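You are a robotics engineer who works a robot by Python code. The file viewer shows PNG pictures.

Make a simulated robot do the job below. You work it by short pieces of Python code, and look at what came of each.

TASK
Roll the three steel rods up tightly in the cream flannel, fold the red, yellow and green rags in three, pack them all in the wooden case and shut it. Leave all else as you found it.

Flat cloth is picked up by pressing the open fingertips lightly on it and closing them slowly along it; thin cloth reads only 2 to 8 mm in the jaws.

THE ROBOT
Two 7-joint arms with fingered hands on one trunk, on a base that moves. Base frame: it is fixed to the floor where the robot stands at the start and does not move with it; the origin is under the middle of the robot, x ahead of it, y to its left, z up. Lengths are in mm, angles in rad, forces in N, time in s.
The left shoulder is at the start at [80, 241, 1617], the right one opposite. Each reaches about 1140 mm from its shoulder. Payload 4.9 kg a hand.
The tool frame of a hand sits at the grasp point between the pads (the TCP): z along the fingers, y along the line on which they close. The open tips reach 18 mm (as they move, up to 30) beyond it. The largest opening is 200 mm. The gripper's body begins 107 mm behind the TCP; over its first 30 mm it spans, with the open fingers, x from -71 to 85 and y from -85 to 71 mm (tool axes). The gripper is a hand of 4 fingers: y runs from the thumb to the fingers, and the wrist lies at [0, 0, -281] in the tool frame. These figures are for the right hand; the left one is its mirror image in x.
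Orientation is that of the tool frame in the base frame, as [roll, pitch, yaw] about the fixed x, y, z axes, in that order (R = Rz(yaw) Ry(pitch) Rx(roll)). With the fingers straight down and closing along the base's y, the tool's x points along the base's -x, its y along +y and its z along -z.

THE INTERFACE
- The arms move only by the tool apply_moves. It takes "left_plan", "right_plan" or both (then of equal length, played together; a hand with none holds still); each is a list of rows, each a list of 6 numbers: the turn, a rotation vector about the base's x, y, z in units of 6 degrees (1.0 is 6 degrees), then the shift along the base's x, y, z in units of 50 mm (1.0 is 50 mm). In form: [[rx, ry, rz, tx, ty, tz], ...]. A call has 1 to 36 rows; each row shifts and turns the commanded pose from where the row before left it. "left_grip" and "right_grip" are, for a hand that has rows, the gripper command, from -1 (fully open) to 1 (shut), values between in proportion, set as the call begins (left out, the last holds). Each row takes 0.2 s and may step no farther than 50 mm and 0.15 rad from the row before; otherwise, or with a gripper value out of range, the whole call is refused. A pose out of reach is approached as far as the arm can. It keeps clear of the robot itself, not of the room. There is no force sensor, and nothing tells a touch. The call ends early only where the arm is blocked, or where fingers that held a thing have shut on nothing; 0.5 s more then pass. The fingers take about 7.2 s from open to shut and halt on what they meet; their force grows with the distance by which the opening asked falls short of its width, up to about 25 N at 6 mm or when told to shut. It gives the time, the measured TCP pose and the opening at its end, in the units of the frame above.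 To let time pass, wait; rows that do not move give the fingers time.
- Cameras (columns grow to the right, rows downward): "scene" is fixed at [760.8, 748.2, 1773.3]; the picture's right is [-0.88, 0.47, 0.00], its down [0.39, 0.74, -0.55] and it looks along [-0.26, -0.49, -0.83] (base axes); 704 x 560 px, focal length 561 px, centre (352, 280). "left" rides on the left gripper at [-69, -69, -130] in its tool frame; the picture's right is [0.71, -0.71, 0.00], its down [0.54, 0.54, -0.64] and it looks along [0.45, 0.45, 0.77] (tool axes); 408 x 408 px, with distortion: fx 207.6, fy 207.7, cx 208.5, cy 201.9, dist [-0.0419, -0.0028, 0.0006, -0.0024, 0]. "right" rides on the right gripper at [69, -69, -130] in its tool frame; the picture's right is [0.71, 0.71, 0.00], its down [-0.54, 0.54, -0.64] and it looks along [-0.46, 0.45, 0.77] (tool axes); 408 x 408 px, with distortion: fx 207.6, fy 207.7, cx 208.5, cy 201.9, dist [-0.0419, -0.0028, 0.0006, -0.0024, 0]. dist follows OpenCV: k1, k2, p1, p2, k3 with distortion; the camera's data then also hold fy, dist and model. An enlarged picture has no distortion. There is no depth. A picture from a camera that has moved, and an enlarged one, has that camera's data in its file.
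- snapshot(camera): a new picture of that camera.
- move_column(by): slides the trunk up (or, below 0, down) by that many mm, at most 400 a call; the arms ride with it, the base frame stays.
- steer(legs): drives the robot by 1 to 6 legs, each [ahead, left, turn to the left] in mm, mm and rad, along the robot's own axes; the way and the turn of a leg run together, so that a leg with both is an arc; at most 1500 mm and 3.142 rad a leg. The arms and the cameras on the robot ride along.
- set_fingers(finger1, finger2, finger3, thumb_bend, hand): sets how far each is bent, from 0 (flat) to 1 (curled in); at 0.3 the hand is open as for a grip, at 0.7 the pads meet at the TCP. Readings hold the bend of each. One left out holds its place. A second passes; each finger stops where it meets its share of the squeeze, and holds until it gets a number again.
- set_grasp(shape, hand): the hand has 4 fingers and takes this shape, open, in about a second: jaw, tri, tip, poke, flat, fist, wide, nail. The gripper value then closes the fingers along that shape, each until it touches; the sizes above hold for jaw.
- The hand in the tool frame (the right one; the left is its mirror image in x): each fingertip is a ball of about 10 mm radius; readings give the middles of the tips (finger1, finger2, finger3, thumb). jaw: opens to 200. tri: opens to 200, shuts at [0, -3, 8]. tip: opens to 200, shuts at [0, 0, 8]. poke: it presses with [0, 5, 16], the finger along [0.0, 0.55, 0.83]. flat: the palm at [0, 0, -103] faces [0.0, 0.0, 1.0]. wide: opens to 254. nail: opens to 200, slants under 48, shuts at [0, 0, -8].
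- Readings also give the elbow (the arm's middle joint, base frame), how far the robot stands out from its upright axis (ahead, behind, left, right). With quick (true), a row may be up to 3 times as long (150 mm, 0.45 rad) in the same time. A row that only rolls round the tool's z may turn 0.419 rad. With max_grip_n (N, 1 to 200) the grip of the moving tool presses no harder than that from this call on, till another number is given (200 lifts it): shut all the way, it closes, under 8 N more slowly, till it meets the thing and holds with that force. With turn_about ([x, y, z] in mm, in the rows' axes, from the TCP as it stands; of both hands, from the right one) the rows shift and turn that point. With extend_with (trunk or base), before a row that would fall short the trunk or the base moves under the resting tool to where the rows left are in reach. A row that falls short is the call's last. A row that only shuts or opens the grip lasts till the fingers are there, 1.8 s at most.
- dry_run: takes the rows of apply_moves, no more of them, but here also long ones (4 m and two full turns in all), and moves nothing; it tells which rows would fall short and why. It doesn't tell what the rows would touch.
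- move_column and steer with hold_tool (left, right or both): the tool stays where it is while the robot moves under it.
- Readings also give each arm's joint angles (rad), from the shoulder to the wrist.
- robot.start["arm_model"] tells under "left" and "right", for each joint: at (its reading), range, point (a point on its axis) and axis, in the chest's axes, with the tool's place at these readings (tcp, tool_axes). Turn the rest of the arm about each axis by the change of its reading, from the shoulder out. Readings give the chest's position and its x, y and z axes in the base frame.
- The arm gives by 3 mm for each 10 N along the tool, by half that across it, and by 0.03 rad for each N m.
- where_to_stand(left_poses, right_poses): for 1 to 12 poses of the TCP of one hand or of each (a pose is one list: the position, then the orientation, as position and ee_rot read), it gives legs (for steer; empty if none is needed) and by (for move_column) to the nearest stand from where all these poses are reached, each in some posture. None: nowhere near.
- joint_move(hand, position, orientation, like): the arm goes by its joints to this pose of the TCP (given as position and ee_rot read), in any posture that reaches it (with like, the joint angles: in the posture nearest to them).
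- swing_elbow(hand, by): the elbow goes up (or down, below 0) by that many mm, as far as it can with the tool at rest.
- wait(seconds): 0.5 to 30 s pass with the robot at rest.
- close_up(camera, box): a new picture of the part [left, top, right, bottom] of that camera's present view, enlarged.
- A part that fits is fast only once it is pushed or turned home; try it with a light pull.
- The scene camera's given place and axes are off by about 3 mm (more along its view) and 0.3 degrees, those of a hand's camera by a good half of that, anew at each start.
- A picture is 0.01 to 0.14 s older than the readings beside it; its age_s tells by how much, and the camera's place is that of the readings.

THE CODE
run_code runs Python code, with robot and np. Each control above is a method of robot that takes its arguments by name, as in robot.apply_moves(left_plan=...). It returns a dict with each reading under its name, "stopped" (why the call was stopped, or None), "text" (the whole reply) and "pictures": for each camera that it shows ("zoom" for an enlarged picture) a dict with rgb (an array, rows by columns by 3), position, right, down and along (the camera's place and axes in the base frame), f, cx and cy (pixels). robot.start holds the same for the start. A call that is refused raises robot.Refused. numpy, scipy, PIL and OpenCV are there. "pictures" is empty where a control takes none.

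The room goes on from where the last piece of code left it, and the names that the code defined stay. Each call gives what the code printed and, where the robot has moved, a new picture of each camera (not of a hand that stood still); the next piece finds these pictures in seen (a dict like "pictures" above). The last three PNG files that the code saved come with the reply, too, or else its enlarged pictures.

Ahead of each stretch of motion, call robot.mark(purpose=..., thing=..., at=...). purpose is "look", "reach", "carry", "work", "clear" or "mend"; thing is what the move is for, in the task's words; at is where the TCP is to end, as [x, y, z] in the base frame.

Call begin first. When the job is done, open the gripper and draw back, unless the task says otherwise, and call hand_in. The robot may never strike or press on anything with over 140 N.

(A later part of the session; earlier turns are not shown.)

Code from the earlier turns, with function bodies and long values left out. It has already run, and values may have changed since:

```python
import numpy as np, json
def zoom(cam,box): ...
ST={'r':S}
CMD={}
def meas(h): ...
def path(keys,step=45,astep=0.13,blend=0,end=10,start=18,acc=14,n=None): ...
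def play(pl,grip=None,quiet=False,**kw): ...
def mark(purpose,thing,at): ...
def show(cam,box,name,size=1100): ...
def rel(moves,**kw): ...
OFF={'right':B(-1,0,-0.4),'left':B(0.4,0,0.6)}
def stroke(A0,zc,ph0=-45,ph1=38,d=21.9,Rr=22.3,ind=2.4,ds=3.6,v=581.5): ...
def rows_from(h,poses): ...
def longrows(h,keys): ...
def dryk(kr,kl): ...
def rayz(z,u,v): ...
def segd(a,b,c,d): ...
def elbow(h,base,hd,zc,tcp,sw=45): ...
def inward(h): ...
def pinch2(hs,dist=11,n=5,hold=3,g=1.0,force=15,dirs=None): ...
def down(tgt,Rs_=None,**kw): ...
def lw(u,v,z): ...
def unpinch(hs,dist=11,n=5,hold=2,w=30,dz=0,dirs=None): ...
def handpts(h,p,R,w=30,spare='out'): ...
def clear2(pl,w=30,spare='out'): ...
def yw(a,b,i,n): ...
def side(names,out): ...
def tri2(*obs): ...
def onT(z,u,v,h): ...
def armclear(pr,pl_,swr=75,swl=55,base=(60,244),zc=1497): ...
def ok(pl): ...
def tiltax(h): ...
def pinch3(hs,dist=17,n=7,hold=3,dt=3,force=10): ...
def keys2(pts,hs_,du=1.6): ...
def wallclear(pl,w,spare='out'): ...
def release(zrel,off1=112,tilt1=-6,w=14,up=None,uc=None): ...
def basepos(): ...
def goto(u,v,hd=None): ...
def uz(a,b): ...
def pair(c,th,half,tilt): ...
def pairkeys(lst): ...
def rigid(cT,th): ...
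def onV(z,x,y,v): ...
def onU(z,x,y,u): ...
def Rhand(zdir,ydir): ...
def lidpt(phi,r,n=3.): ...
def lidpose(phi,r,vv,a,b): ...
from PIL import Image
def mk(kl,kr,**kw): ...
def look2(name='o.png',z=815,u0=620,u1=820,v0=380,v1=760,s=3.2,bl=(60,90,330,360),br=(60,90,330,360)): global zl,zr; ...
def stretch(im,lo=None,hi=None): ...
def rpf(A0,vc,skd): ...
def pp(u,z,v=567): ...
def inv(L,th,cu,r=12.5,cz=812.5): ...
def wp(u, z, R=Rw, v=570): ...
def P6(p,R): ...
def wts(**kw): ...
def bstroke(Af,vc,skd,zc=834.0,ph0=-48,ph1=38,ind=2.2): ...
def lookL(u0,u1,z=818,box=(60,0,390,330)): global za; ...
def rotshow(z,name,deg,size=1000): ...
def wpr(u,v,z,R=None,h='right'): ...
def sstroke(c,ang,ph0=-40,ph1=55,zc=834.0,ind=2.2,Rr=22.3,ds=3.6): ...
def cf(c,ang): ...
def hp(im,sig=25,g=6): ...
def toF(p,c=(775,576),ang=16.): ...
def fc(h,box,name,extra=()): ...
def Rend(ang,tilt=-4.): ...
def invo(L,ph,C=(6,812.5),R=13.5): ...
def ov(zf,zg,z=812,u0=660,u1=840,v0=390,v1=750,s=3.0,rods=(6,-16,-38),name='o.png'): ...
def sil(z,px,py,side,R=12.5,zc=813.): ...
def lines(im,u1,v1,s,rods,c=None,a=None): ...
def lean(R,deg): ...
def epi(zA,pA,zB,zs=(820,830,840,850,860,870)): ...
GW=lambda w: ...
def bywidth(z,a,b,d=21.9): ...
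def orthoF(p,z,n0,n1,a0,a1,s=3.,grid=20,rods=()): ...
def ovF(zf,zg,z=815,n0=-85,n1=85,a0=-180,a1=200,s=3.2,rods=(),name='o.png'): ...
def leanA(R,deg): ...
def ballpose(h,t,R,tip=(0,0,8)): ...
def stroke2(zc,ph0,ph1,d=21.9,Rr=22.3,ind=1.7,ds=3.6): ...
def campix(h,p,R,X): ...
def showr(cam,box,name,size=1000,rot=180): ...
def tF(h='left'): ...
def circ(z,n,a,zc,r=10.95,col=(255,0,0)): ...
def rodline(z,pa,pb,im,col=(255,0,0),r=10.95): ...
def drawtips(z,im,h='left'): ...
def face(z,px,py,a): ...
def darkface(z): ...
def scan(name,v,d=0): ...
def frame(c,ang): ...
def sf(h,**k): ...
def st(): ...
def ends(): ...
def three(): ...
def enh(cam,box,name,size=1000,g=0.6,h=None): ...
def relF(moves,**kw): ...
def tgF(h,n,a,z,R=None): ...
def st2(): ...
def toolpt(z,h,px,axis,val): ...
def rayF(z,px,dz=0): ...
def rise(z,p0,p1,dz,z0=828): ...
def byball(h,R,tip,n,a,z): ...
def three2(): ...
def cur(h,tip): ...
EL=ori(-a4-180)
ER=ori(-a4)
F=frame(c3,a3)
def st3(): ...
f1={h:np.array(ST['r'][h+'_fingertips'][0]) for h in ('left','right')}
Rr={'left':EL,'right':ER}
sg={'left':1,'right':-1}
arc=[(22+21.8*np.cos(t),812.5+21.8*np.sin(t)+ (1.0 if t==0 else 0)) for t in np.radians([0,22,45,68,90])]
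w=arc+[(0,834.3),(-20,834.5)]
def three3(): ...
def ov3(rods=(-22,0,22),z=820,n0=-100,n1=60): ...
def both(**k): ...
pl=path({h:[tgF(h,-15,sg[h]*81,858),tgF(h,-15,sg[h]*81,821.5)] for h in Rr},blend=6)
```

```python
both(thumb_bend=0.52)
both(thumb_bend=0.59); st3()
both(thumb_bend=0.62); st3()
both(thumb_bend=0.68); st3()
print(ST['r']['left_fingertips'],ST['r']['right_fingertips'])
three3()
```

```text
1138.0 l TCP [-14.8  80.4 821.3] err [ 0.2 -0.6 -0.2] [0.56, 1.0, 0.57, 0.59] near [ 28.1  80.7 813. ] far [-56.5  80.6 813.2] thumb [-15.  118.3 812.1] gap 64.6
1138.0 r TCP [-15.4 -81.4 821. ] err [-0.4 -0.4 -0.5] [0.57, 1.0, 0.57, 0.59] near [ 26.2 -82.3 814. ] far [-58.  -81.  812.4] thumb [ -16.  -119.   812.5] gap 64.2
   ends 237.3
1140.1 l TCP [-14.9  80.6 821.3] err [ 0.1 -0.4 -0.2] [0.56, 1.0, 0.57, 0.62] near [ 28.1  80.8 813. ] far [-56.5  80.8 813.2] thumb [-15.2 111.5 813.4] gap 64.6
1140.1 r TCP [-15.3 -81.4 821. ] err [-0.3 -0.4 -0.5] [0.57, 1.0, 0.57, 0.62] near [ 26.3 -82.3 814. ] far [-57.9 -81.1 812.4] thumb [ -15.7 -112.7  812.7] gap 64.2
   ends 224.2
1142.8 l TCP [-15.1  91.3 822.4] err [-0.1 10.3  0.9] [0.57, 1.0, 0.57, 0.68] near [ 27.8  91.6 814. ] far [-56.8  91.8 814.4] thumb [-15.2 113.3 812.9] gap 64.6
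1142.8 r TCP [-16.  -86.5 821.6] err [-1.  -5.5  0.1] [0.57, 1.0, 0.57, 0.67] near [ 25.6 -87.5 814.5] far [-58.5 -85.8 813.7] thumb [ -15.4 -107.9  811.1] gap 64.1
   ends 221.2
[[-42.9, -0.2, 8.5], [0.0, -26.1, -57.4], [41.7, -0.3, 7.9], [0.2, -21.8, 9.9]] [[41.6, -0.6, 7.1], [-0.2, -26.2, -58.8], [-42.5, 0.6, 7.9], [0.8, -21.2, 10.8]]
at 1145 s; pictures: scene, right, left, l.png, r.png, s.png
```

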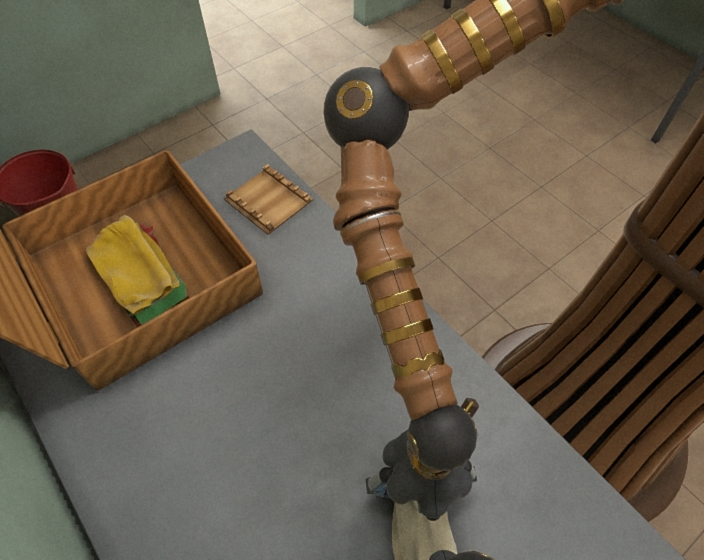

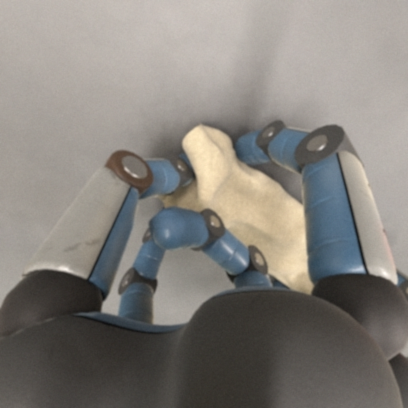

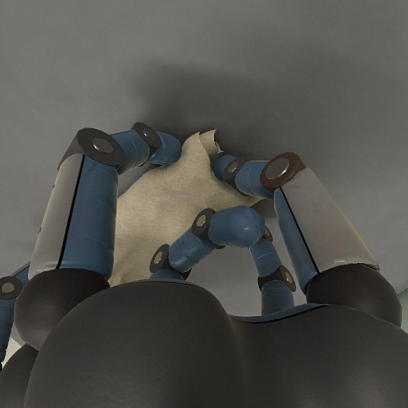

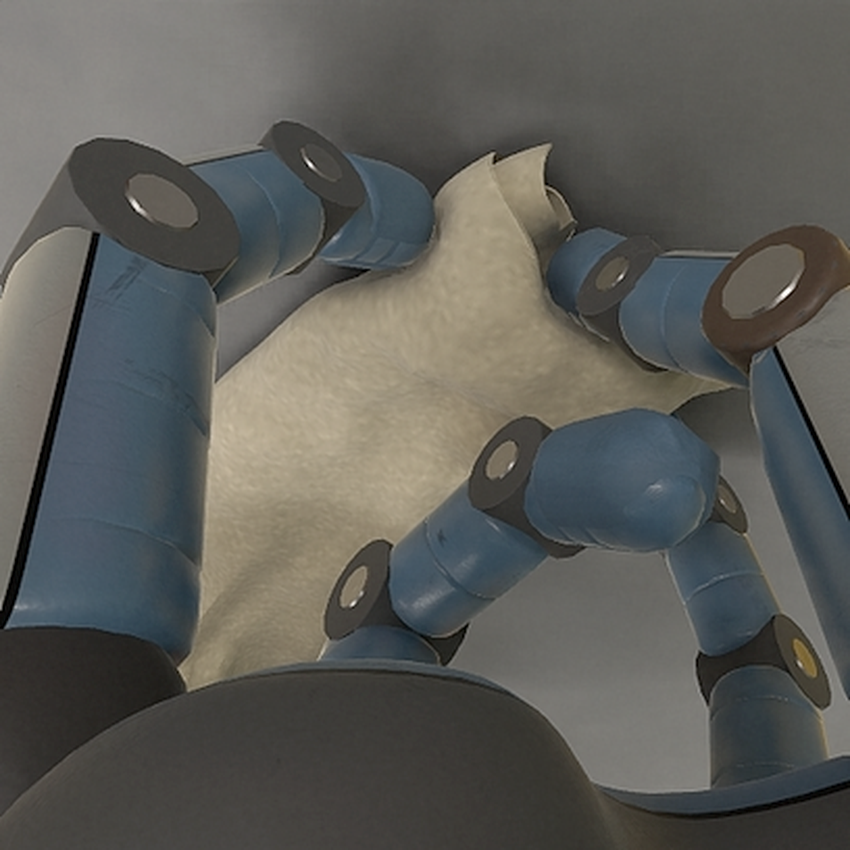

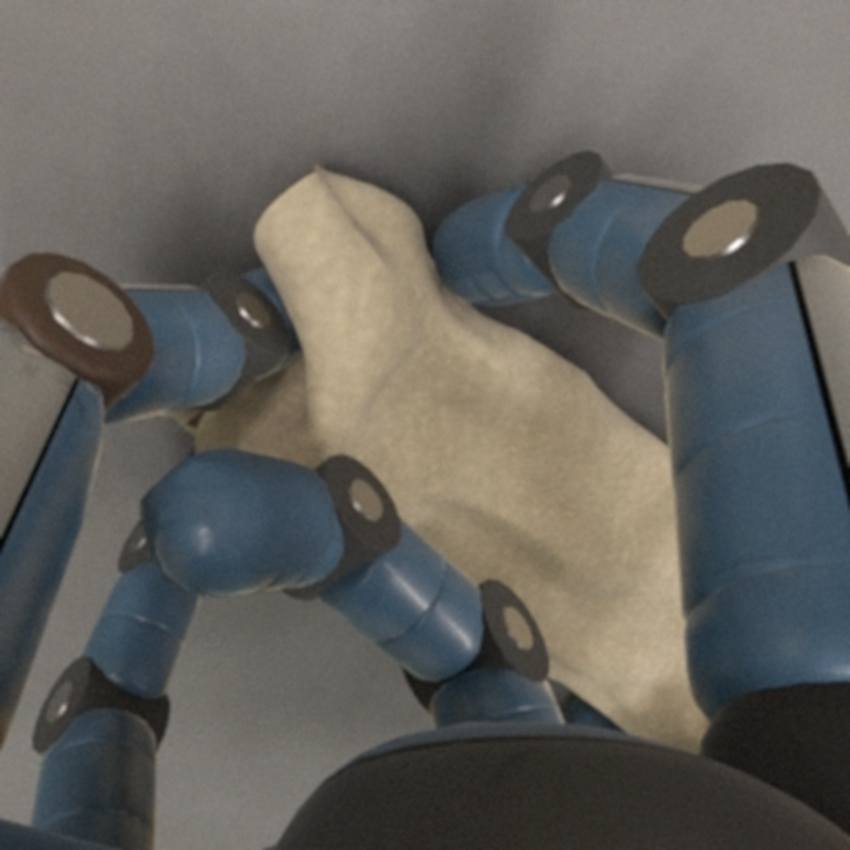

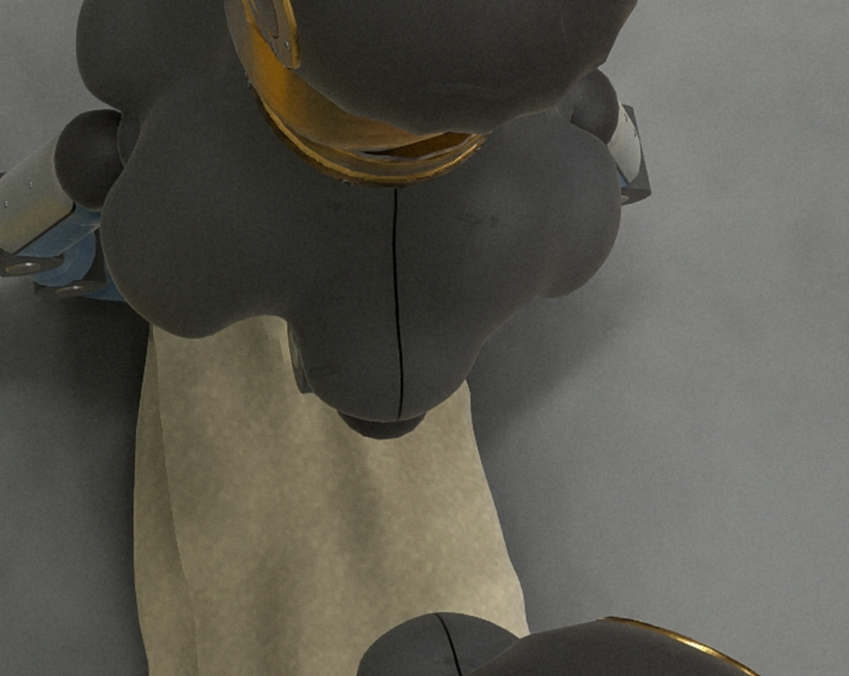

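```python
import inspect
st3()
three3()
```

```text
1142.8 l TCP [-15.1  91.3 822.4] err [-0.1 10.3  0.9] [0.57, 1.0, 0.57, 0.68] near [ 27.8  91.6 814. ] far [-56.8  91.8 814.4] thumb [-15.2 113.3 812.9] gap 64.6
1142.8 r TCP [-16.  -86.5 821.6] err [-1.  -5.5  0.1] [0.57, 1.0, 0.57, 0.67] near [ 25.6 -87.5 814.5] far [-58.5 -85.8 813.7] thumb [ -15.4 -107.9  811.1] gap 64.1
   ends 221.2
at 1149 s; pictures: l.png, r.png, s.png
```

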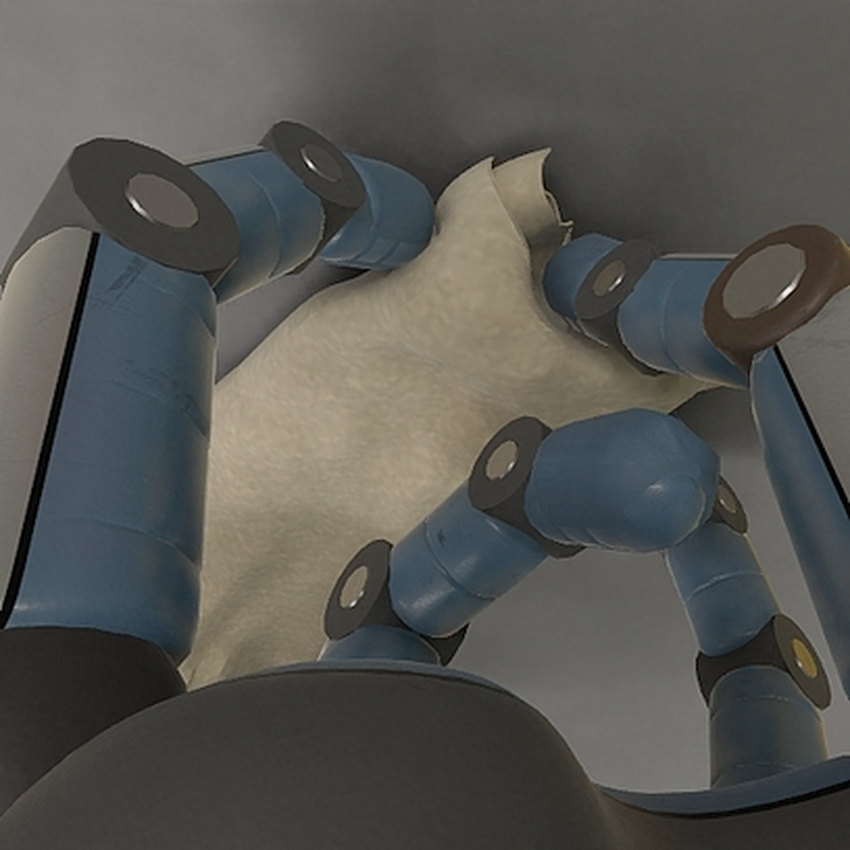

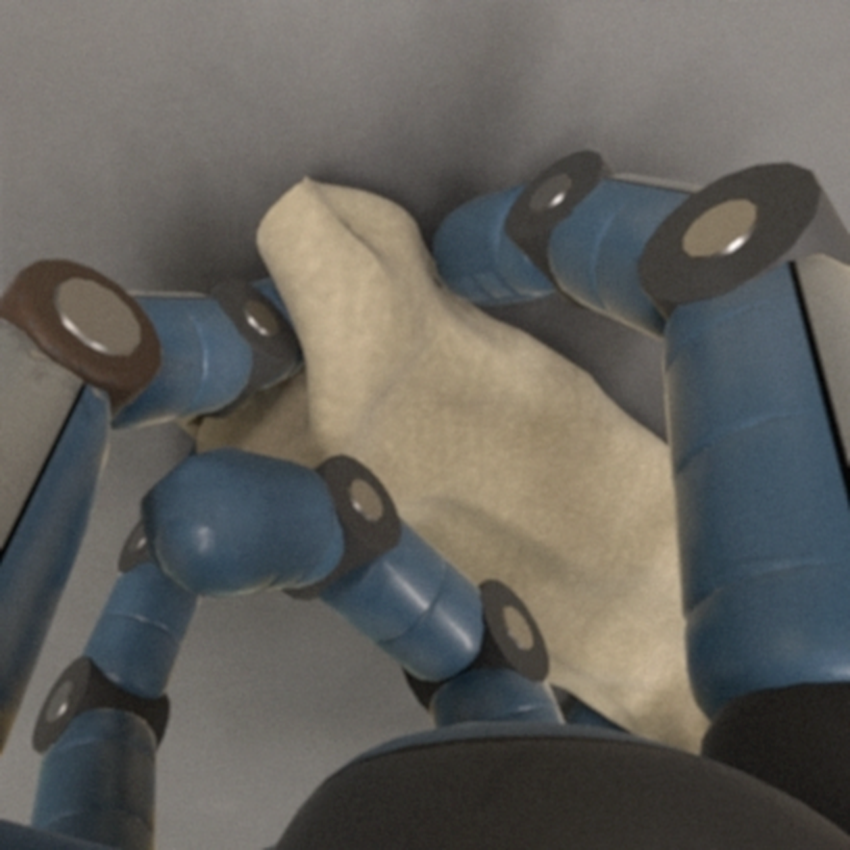

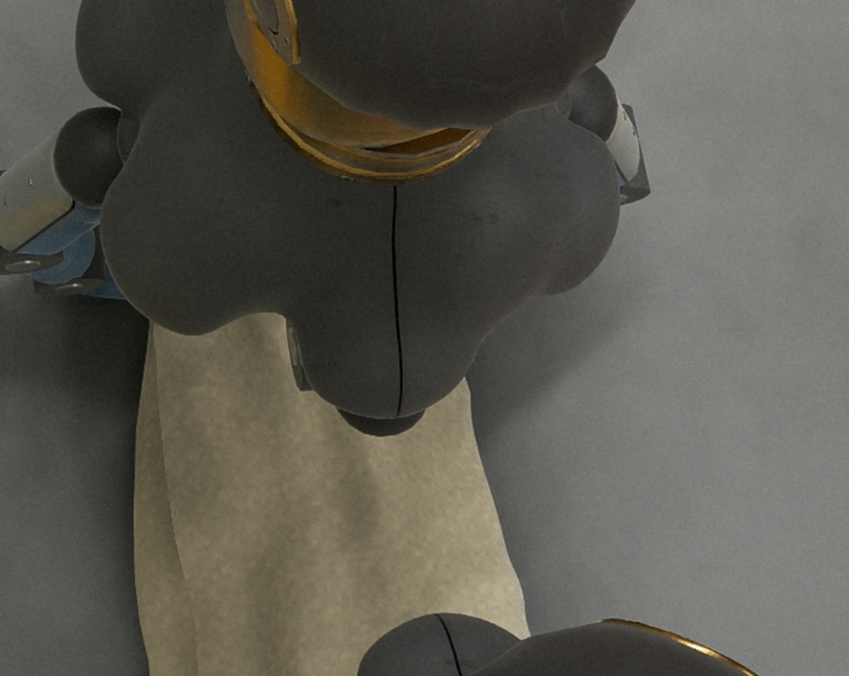

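```python
mark('reach','flannel roll with the three steel rods',F(-15,0,821.5))
both(thumb_bend=0.662); st3()
play(relF({'left':[(0,-6,-0.5)],'right':[(0,3,0)]},n=2),quiet=True); st3()
both(finger1=0.595,finger3=0.595); st3()
three3()
```

```text
1151.8 l TCP [-15.2  83.6 822.3] err [-0.2  2.6  0.8] [0.57, 1.0, 0.57, 0.65] near [ 27.7  83.8 814. ] far [-56.9  83.9 814.2] thumb [-14.7 110.3 812.6] gap 64.6
1151.8 r TCP [-15.8 -83.9 821.2] err [-0.8 -2.9 -0.3] [0.57, 1.0, 0.57, 0.65] near [ 25.7 -84.8 814. ] far [-58.4 -83.2 813.4] thumb [ -16.  -109.7  811.3] gap 64.1
   ends 220.0
1152.7 l TCP [-16.   83.7 821.8] err [-1.   8.7  0.8] [0.57, 1.0, 0.57, 0.66] near [ 27.   83.9 813.4] far [-57.6  84.1 813.8] thumb [-15.6 107.9 811.8] gap 64.6
1152.7 r TCP [-15.6 -82.  822.1] err [-0.6 -4.   0.6] [0.57, 1.0, 0.57, 0.64] near [ 25.9 -82.9 814.9] far [-58.2 -81.4 814.3] thumb [ -15.1 -110.9  811.6] gap 64.1
   ends 218.8
1154.7 l TCP [-16.1  84.8 821.4] err [-1.1  9.8  0.4] [0.57, 1.0, 0.57, 0.66] near [ 25.3  84.3 812.1] far [-56.4  85.6 812.5] thumb [-16.  103.4 813.2] gap 61.7
1154.7 r TCP [-15.7 -83.3 822.6] err [-0.7 -5.3  1.1] [0.57, 1.0, 0.58, 0.64] near [ 25.5 -83.1 813.2] far [-55.8 -82.7 813.8] thumb [ -15.5 -116.1  811.2] gap 61.3
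   ends 219.5
at 1157 s; pictures: scene, right, left, l.png, r.png, s.png
```

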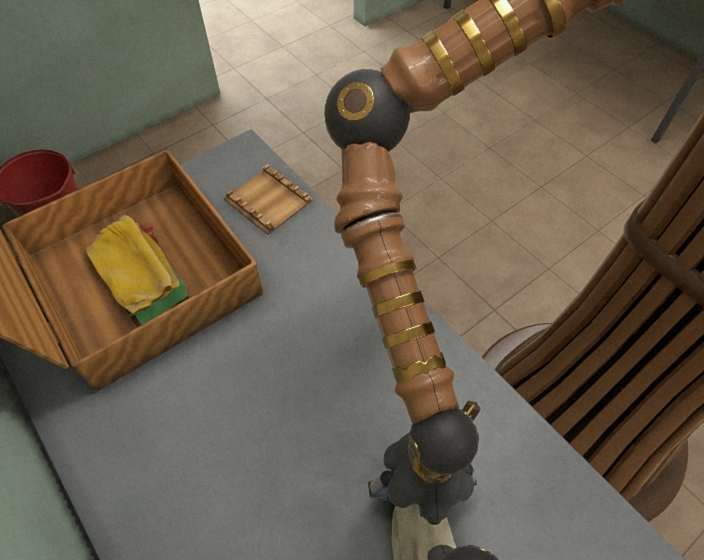

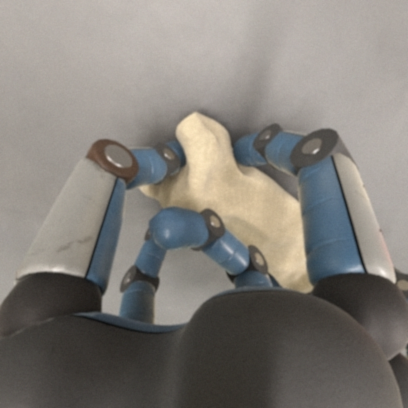

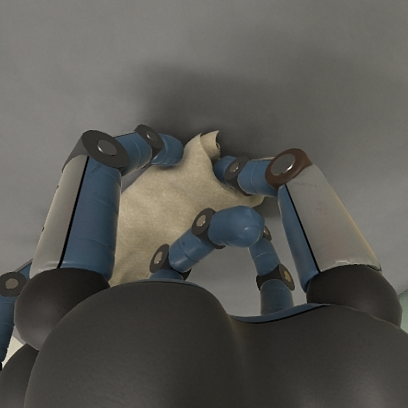

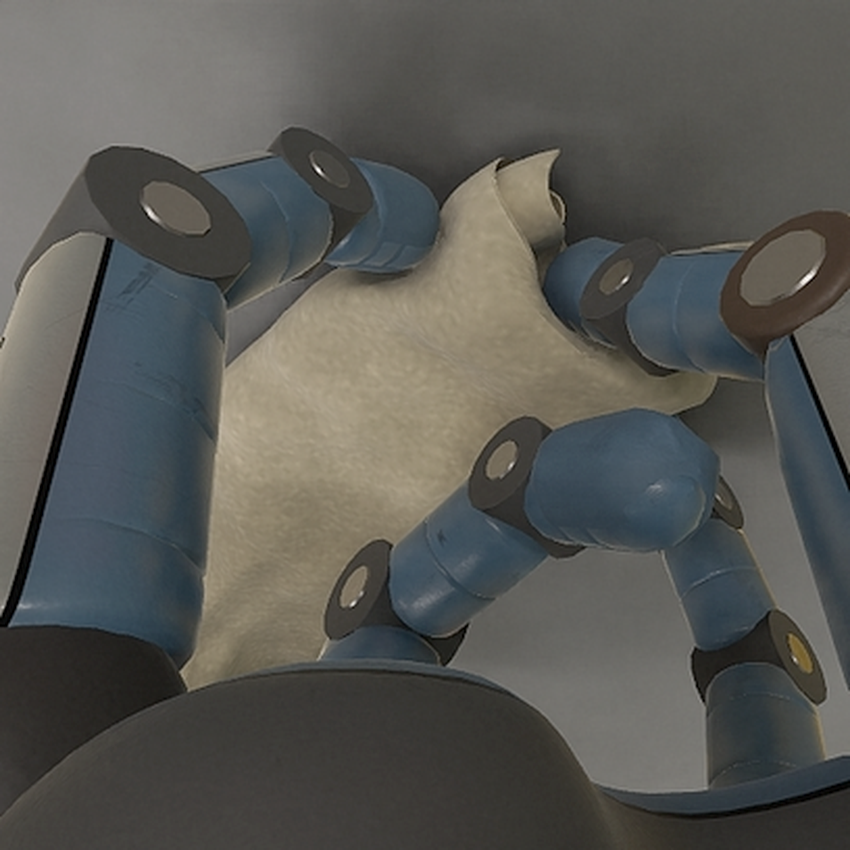

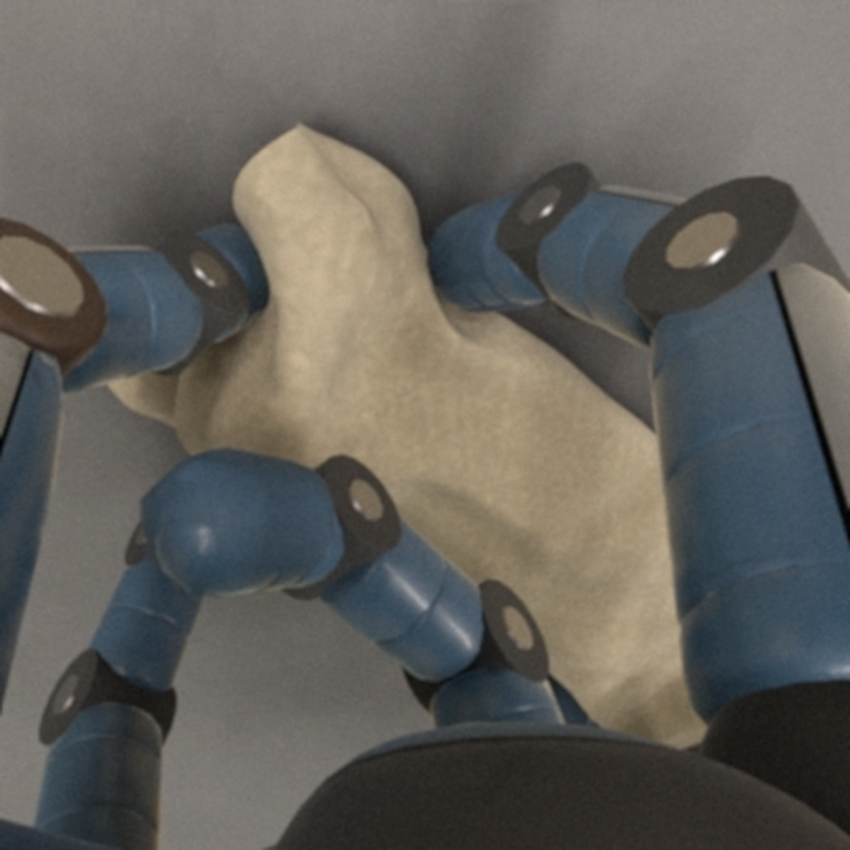

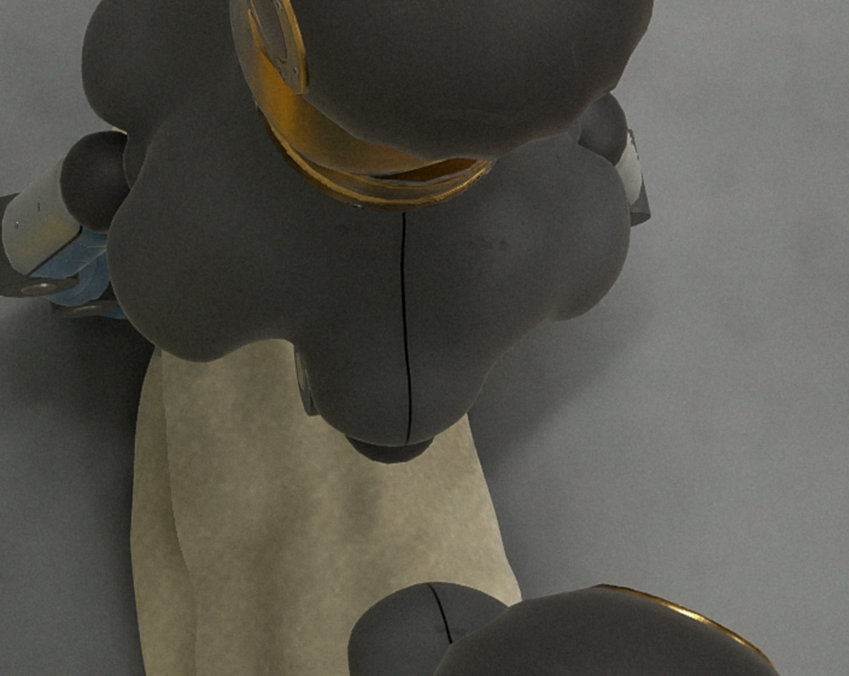

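```python
mark('carry','flannel roll with the three steel rods',F(-15,0,834))
play(rel({'left':[(0,0,12)],'right':[(0,0,12)]},n=5),quiet=True); st3()
three3()
```

```text
1158.1 l TCP [-15.5  81.6 832.7] err [-0.5  6.6 -0.3] [0.59, 1.0, 0.59, 0.66] near [ 22.3  81.  824.8] far [-54.   81.5 823.1] thumb [-15.5 100.1 824.4] gap 56.3
1158.1 r TCP [-15.9 -83.5 831.6] err [-0.9 -5.5 -1.9] [0.59, 1.0, 0.59, 0.64] near [ 21.9 -84.  823.8] far [-53.3 -83.6 823.5] thumb [ -15.8 -118.3  818.3] gap 55.2
   ends 218.5
at 1158 s; pictures: scene, right, left, l.png, r.png, s.png
```

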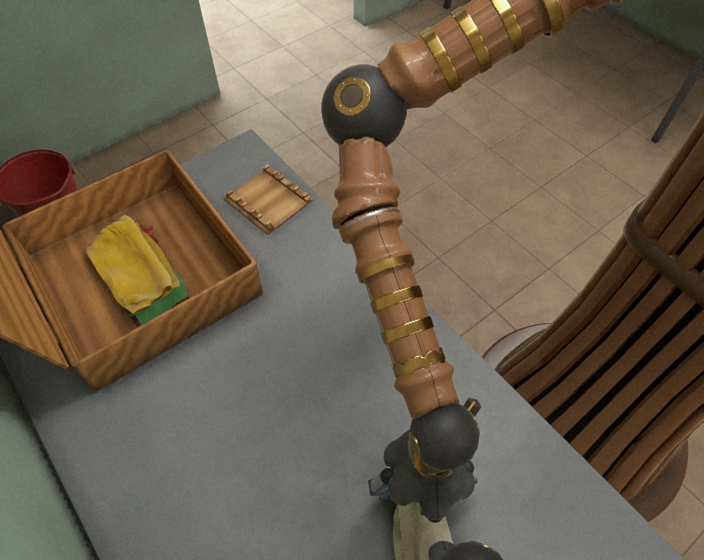

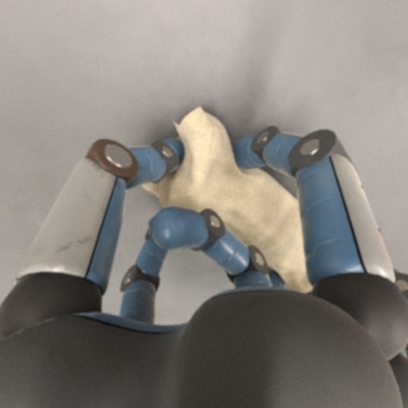

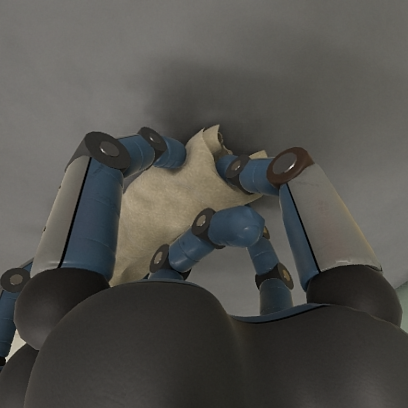

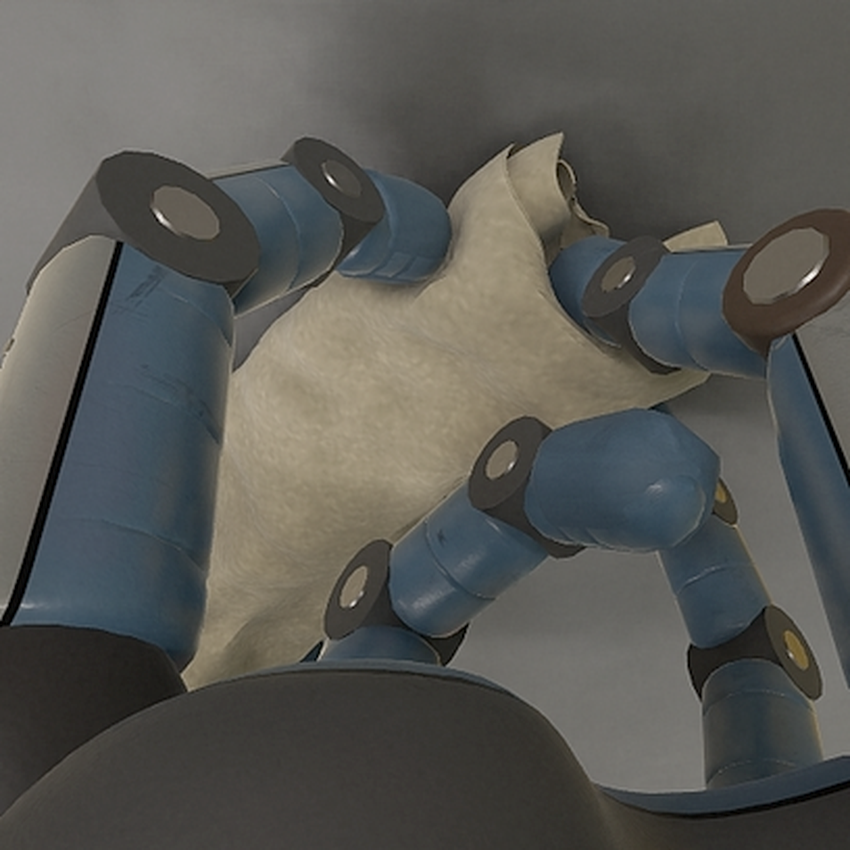

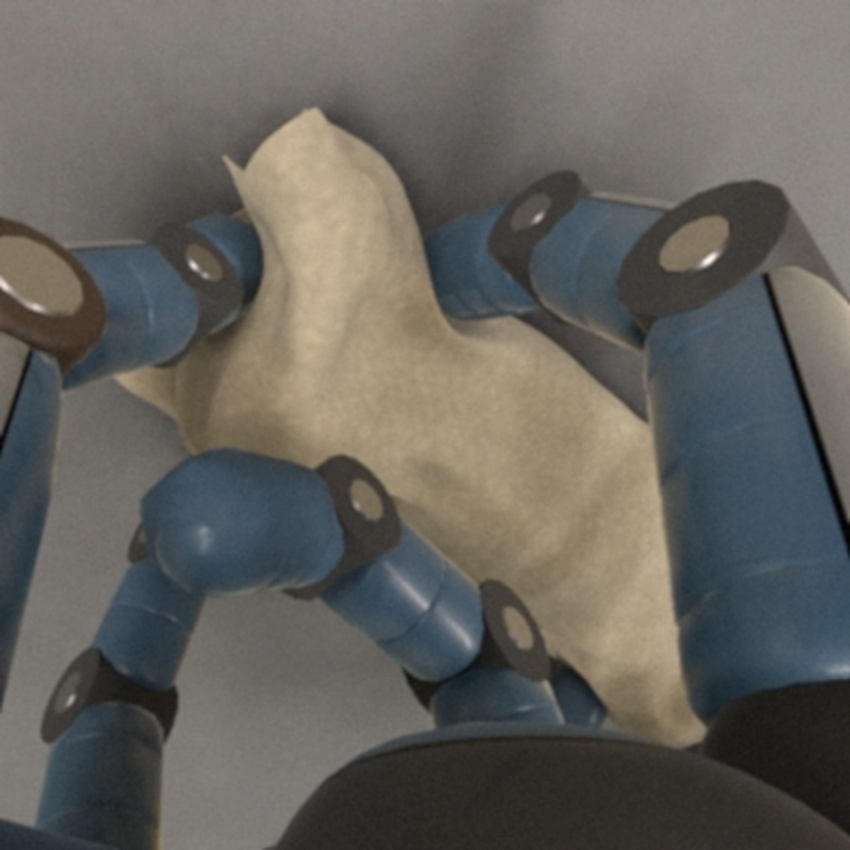

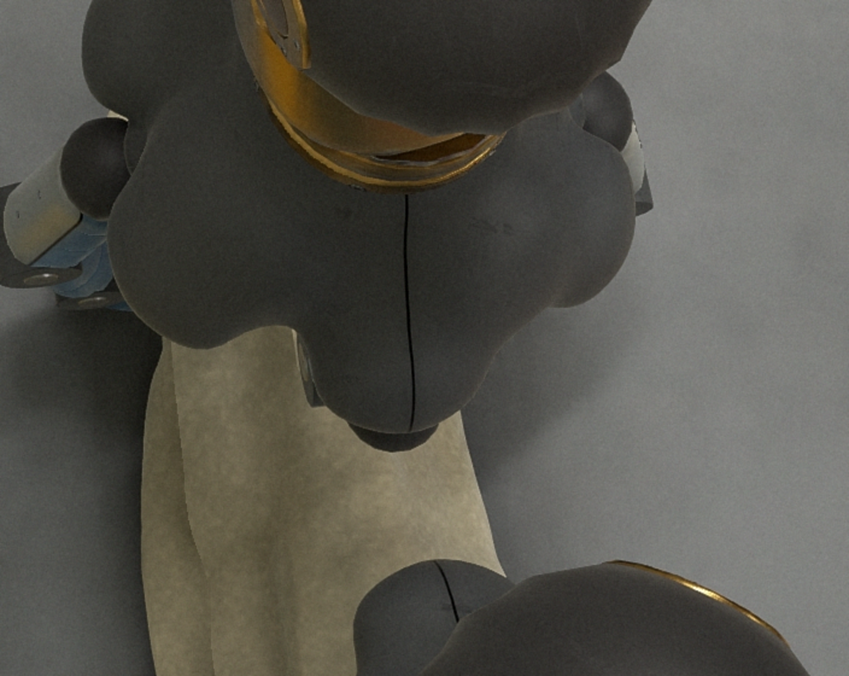

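```python
mark('mend','flannel roll with the three steel rods',F(-15,0,821.5))
both(finger1=0.573,finger3=0.573); st3()
play(rel({'left':[(0,0,-12.5)],'right':[(0,0,-12.5)]},n=3),quiet=True); st3()
both(thumb_bend=0.60); st3()
three3()
```

```text
1160.8 l TCP [-15.8  81.3 833. ] err [-0.8  6.3  0. ] [0.57, 1.0, 0.57, 0.66] near [ 27.4  81.4 824.4] far [-57.1  82.2 824. ] thumb [-16.2 100.4 824.4] gap 64.5
1160.8 r TCP [-15.2 -83.1 831.4] err [-0.2 -5.1 -2.1] [0.57, 1.0, 0.57, 0.64] near [ 27.3 -83.1 823.8] far [-56.8 -83.8 823.9] thumb [ -15.2 -118.   818.1] gap 64.1
   ends 218.5
1161.9 l TCP [-15.5  82.  821. ] err [-0.5  7.   0.5] [0.57, 1.0, 0.57, 0.66] near [ 27.7  82.1 812.4] far [-56.8  82.9 812. ] thumb [-15.5 100.9 814. ] gap 64.5
1161.9 r TCP [-16.3 -84.2 823.6] err [-1.3 -6.2  2.6] [0.57, 1.0, 0.57, 0.64] near [ 26.2 -84.2 816. ] far [-57.9 -85.  816.1] thumb [ -17.  -118.5  811.3] gap 64.1
   ends 219.4
1164.1 l TCP [-15.5  74.  820.6] err [-0.5 -1.   0.1] [0.57, 1.0, 0.57, 0.61] near [ 27.6  74.2 812. ] far [-56.9  74.8 811.6] thumb [-15.9 108.  812.9] gap 64.5
1164.1 r TCP [-15.4 -78.2 820.7] err [-0.4 -0.2 -0.3] [0.57, 1.0, 0.57, 0.6] near [ 27.1 -78.2 813.1] far [-57.  -78.7 813.2] thumb [ -15.8 -114.3  812. ] gap 64.1
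   ends 222.3
at 1164 s; pictures: scene, right, left, l.png, r.png, s.png
```

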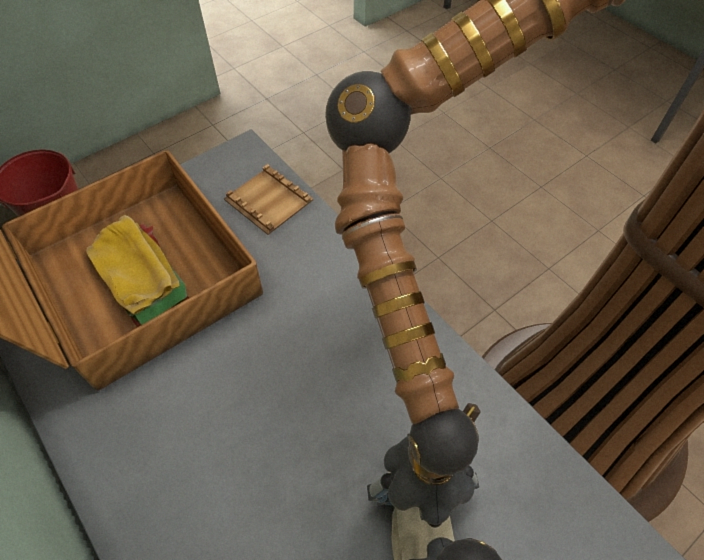

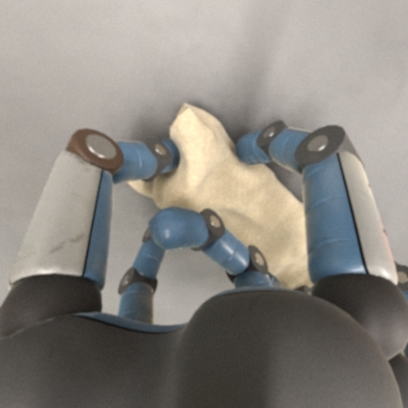

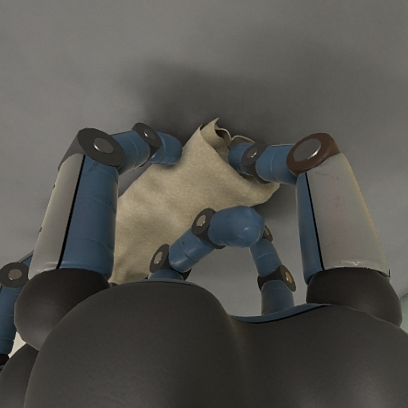

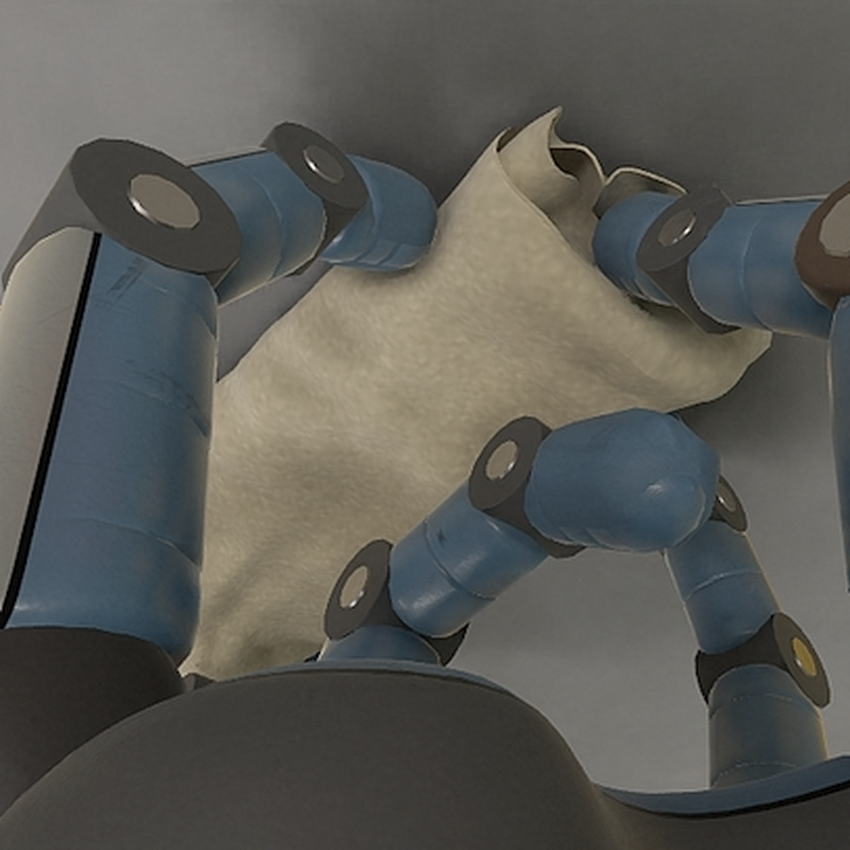

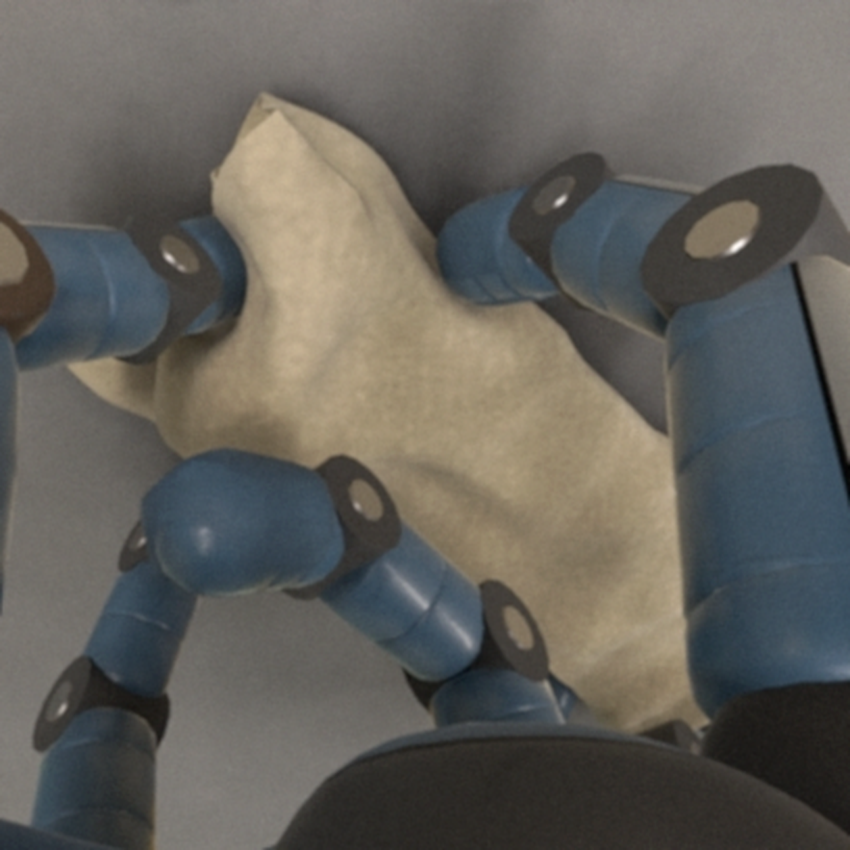

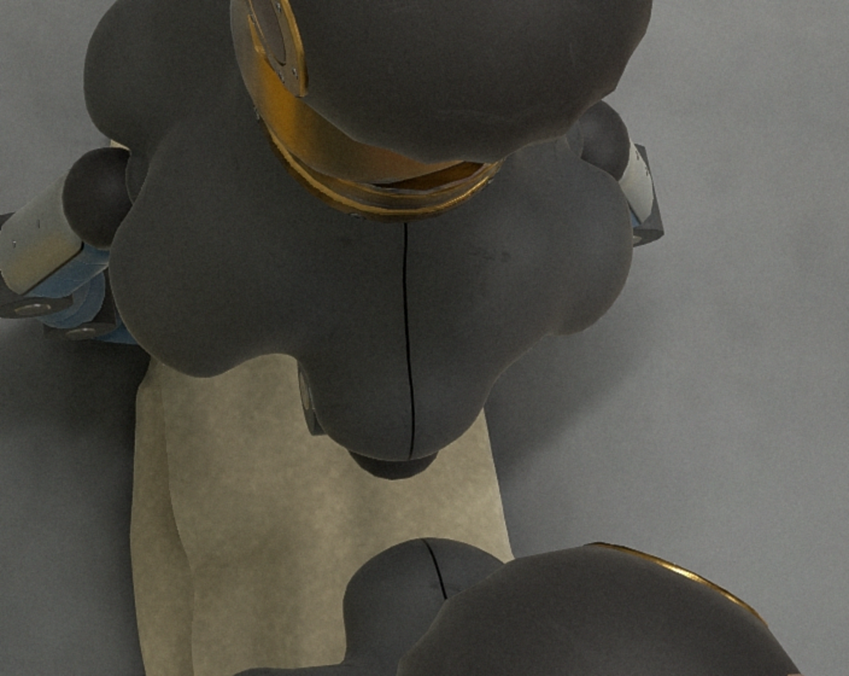

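```python
mark('reach','flannel roll with the three steel rods',F(-15,158,823))
both(finger1=0.49,finger3=0.49,thumb_bend=0.57)
pl=path({'left':[tgF('left',-15,158,823,EL)],'right':[tgF('right',-15,-160,823,ER)]}); ok(pl); play(pl,quiet=True)
both(finger1=0.652,finger3=0.652,thumb_bend=0.70)
ST['r']=robot.wait(seconds=0.5); st3()
three3()
```

```text
1170.7 l TCP [-16.5 157.6 824.4] err [-1.5 -0.4  1.4] [0.64, 1.0, 0.58, 0.7] near [  8.  157.1 815.3] far [-53.1 157.5 811.7] thumb [-16.5 166.5 816.5] gap 41.2
1170.7 r TCP [ -16.8 -160.2  825. ] err [-1.8 -0.2  2. ] [0.65, 1.0, 0.55, 0.7] near [   5.4 -160.1  817.3] far [ -60.3 -160.7  810.9] thumb [ -17.8 -169.7  817.4] gap 46.0
   ends 336.2
at 1171 s; pictures: scene, right, left, l.png, r.png, s.png
```

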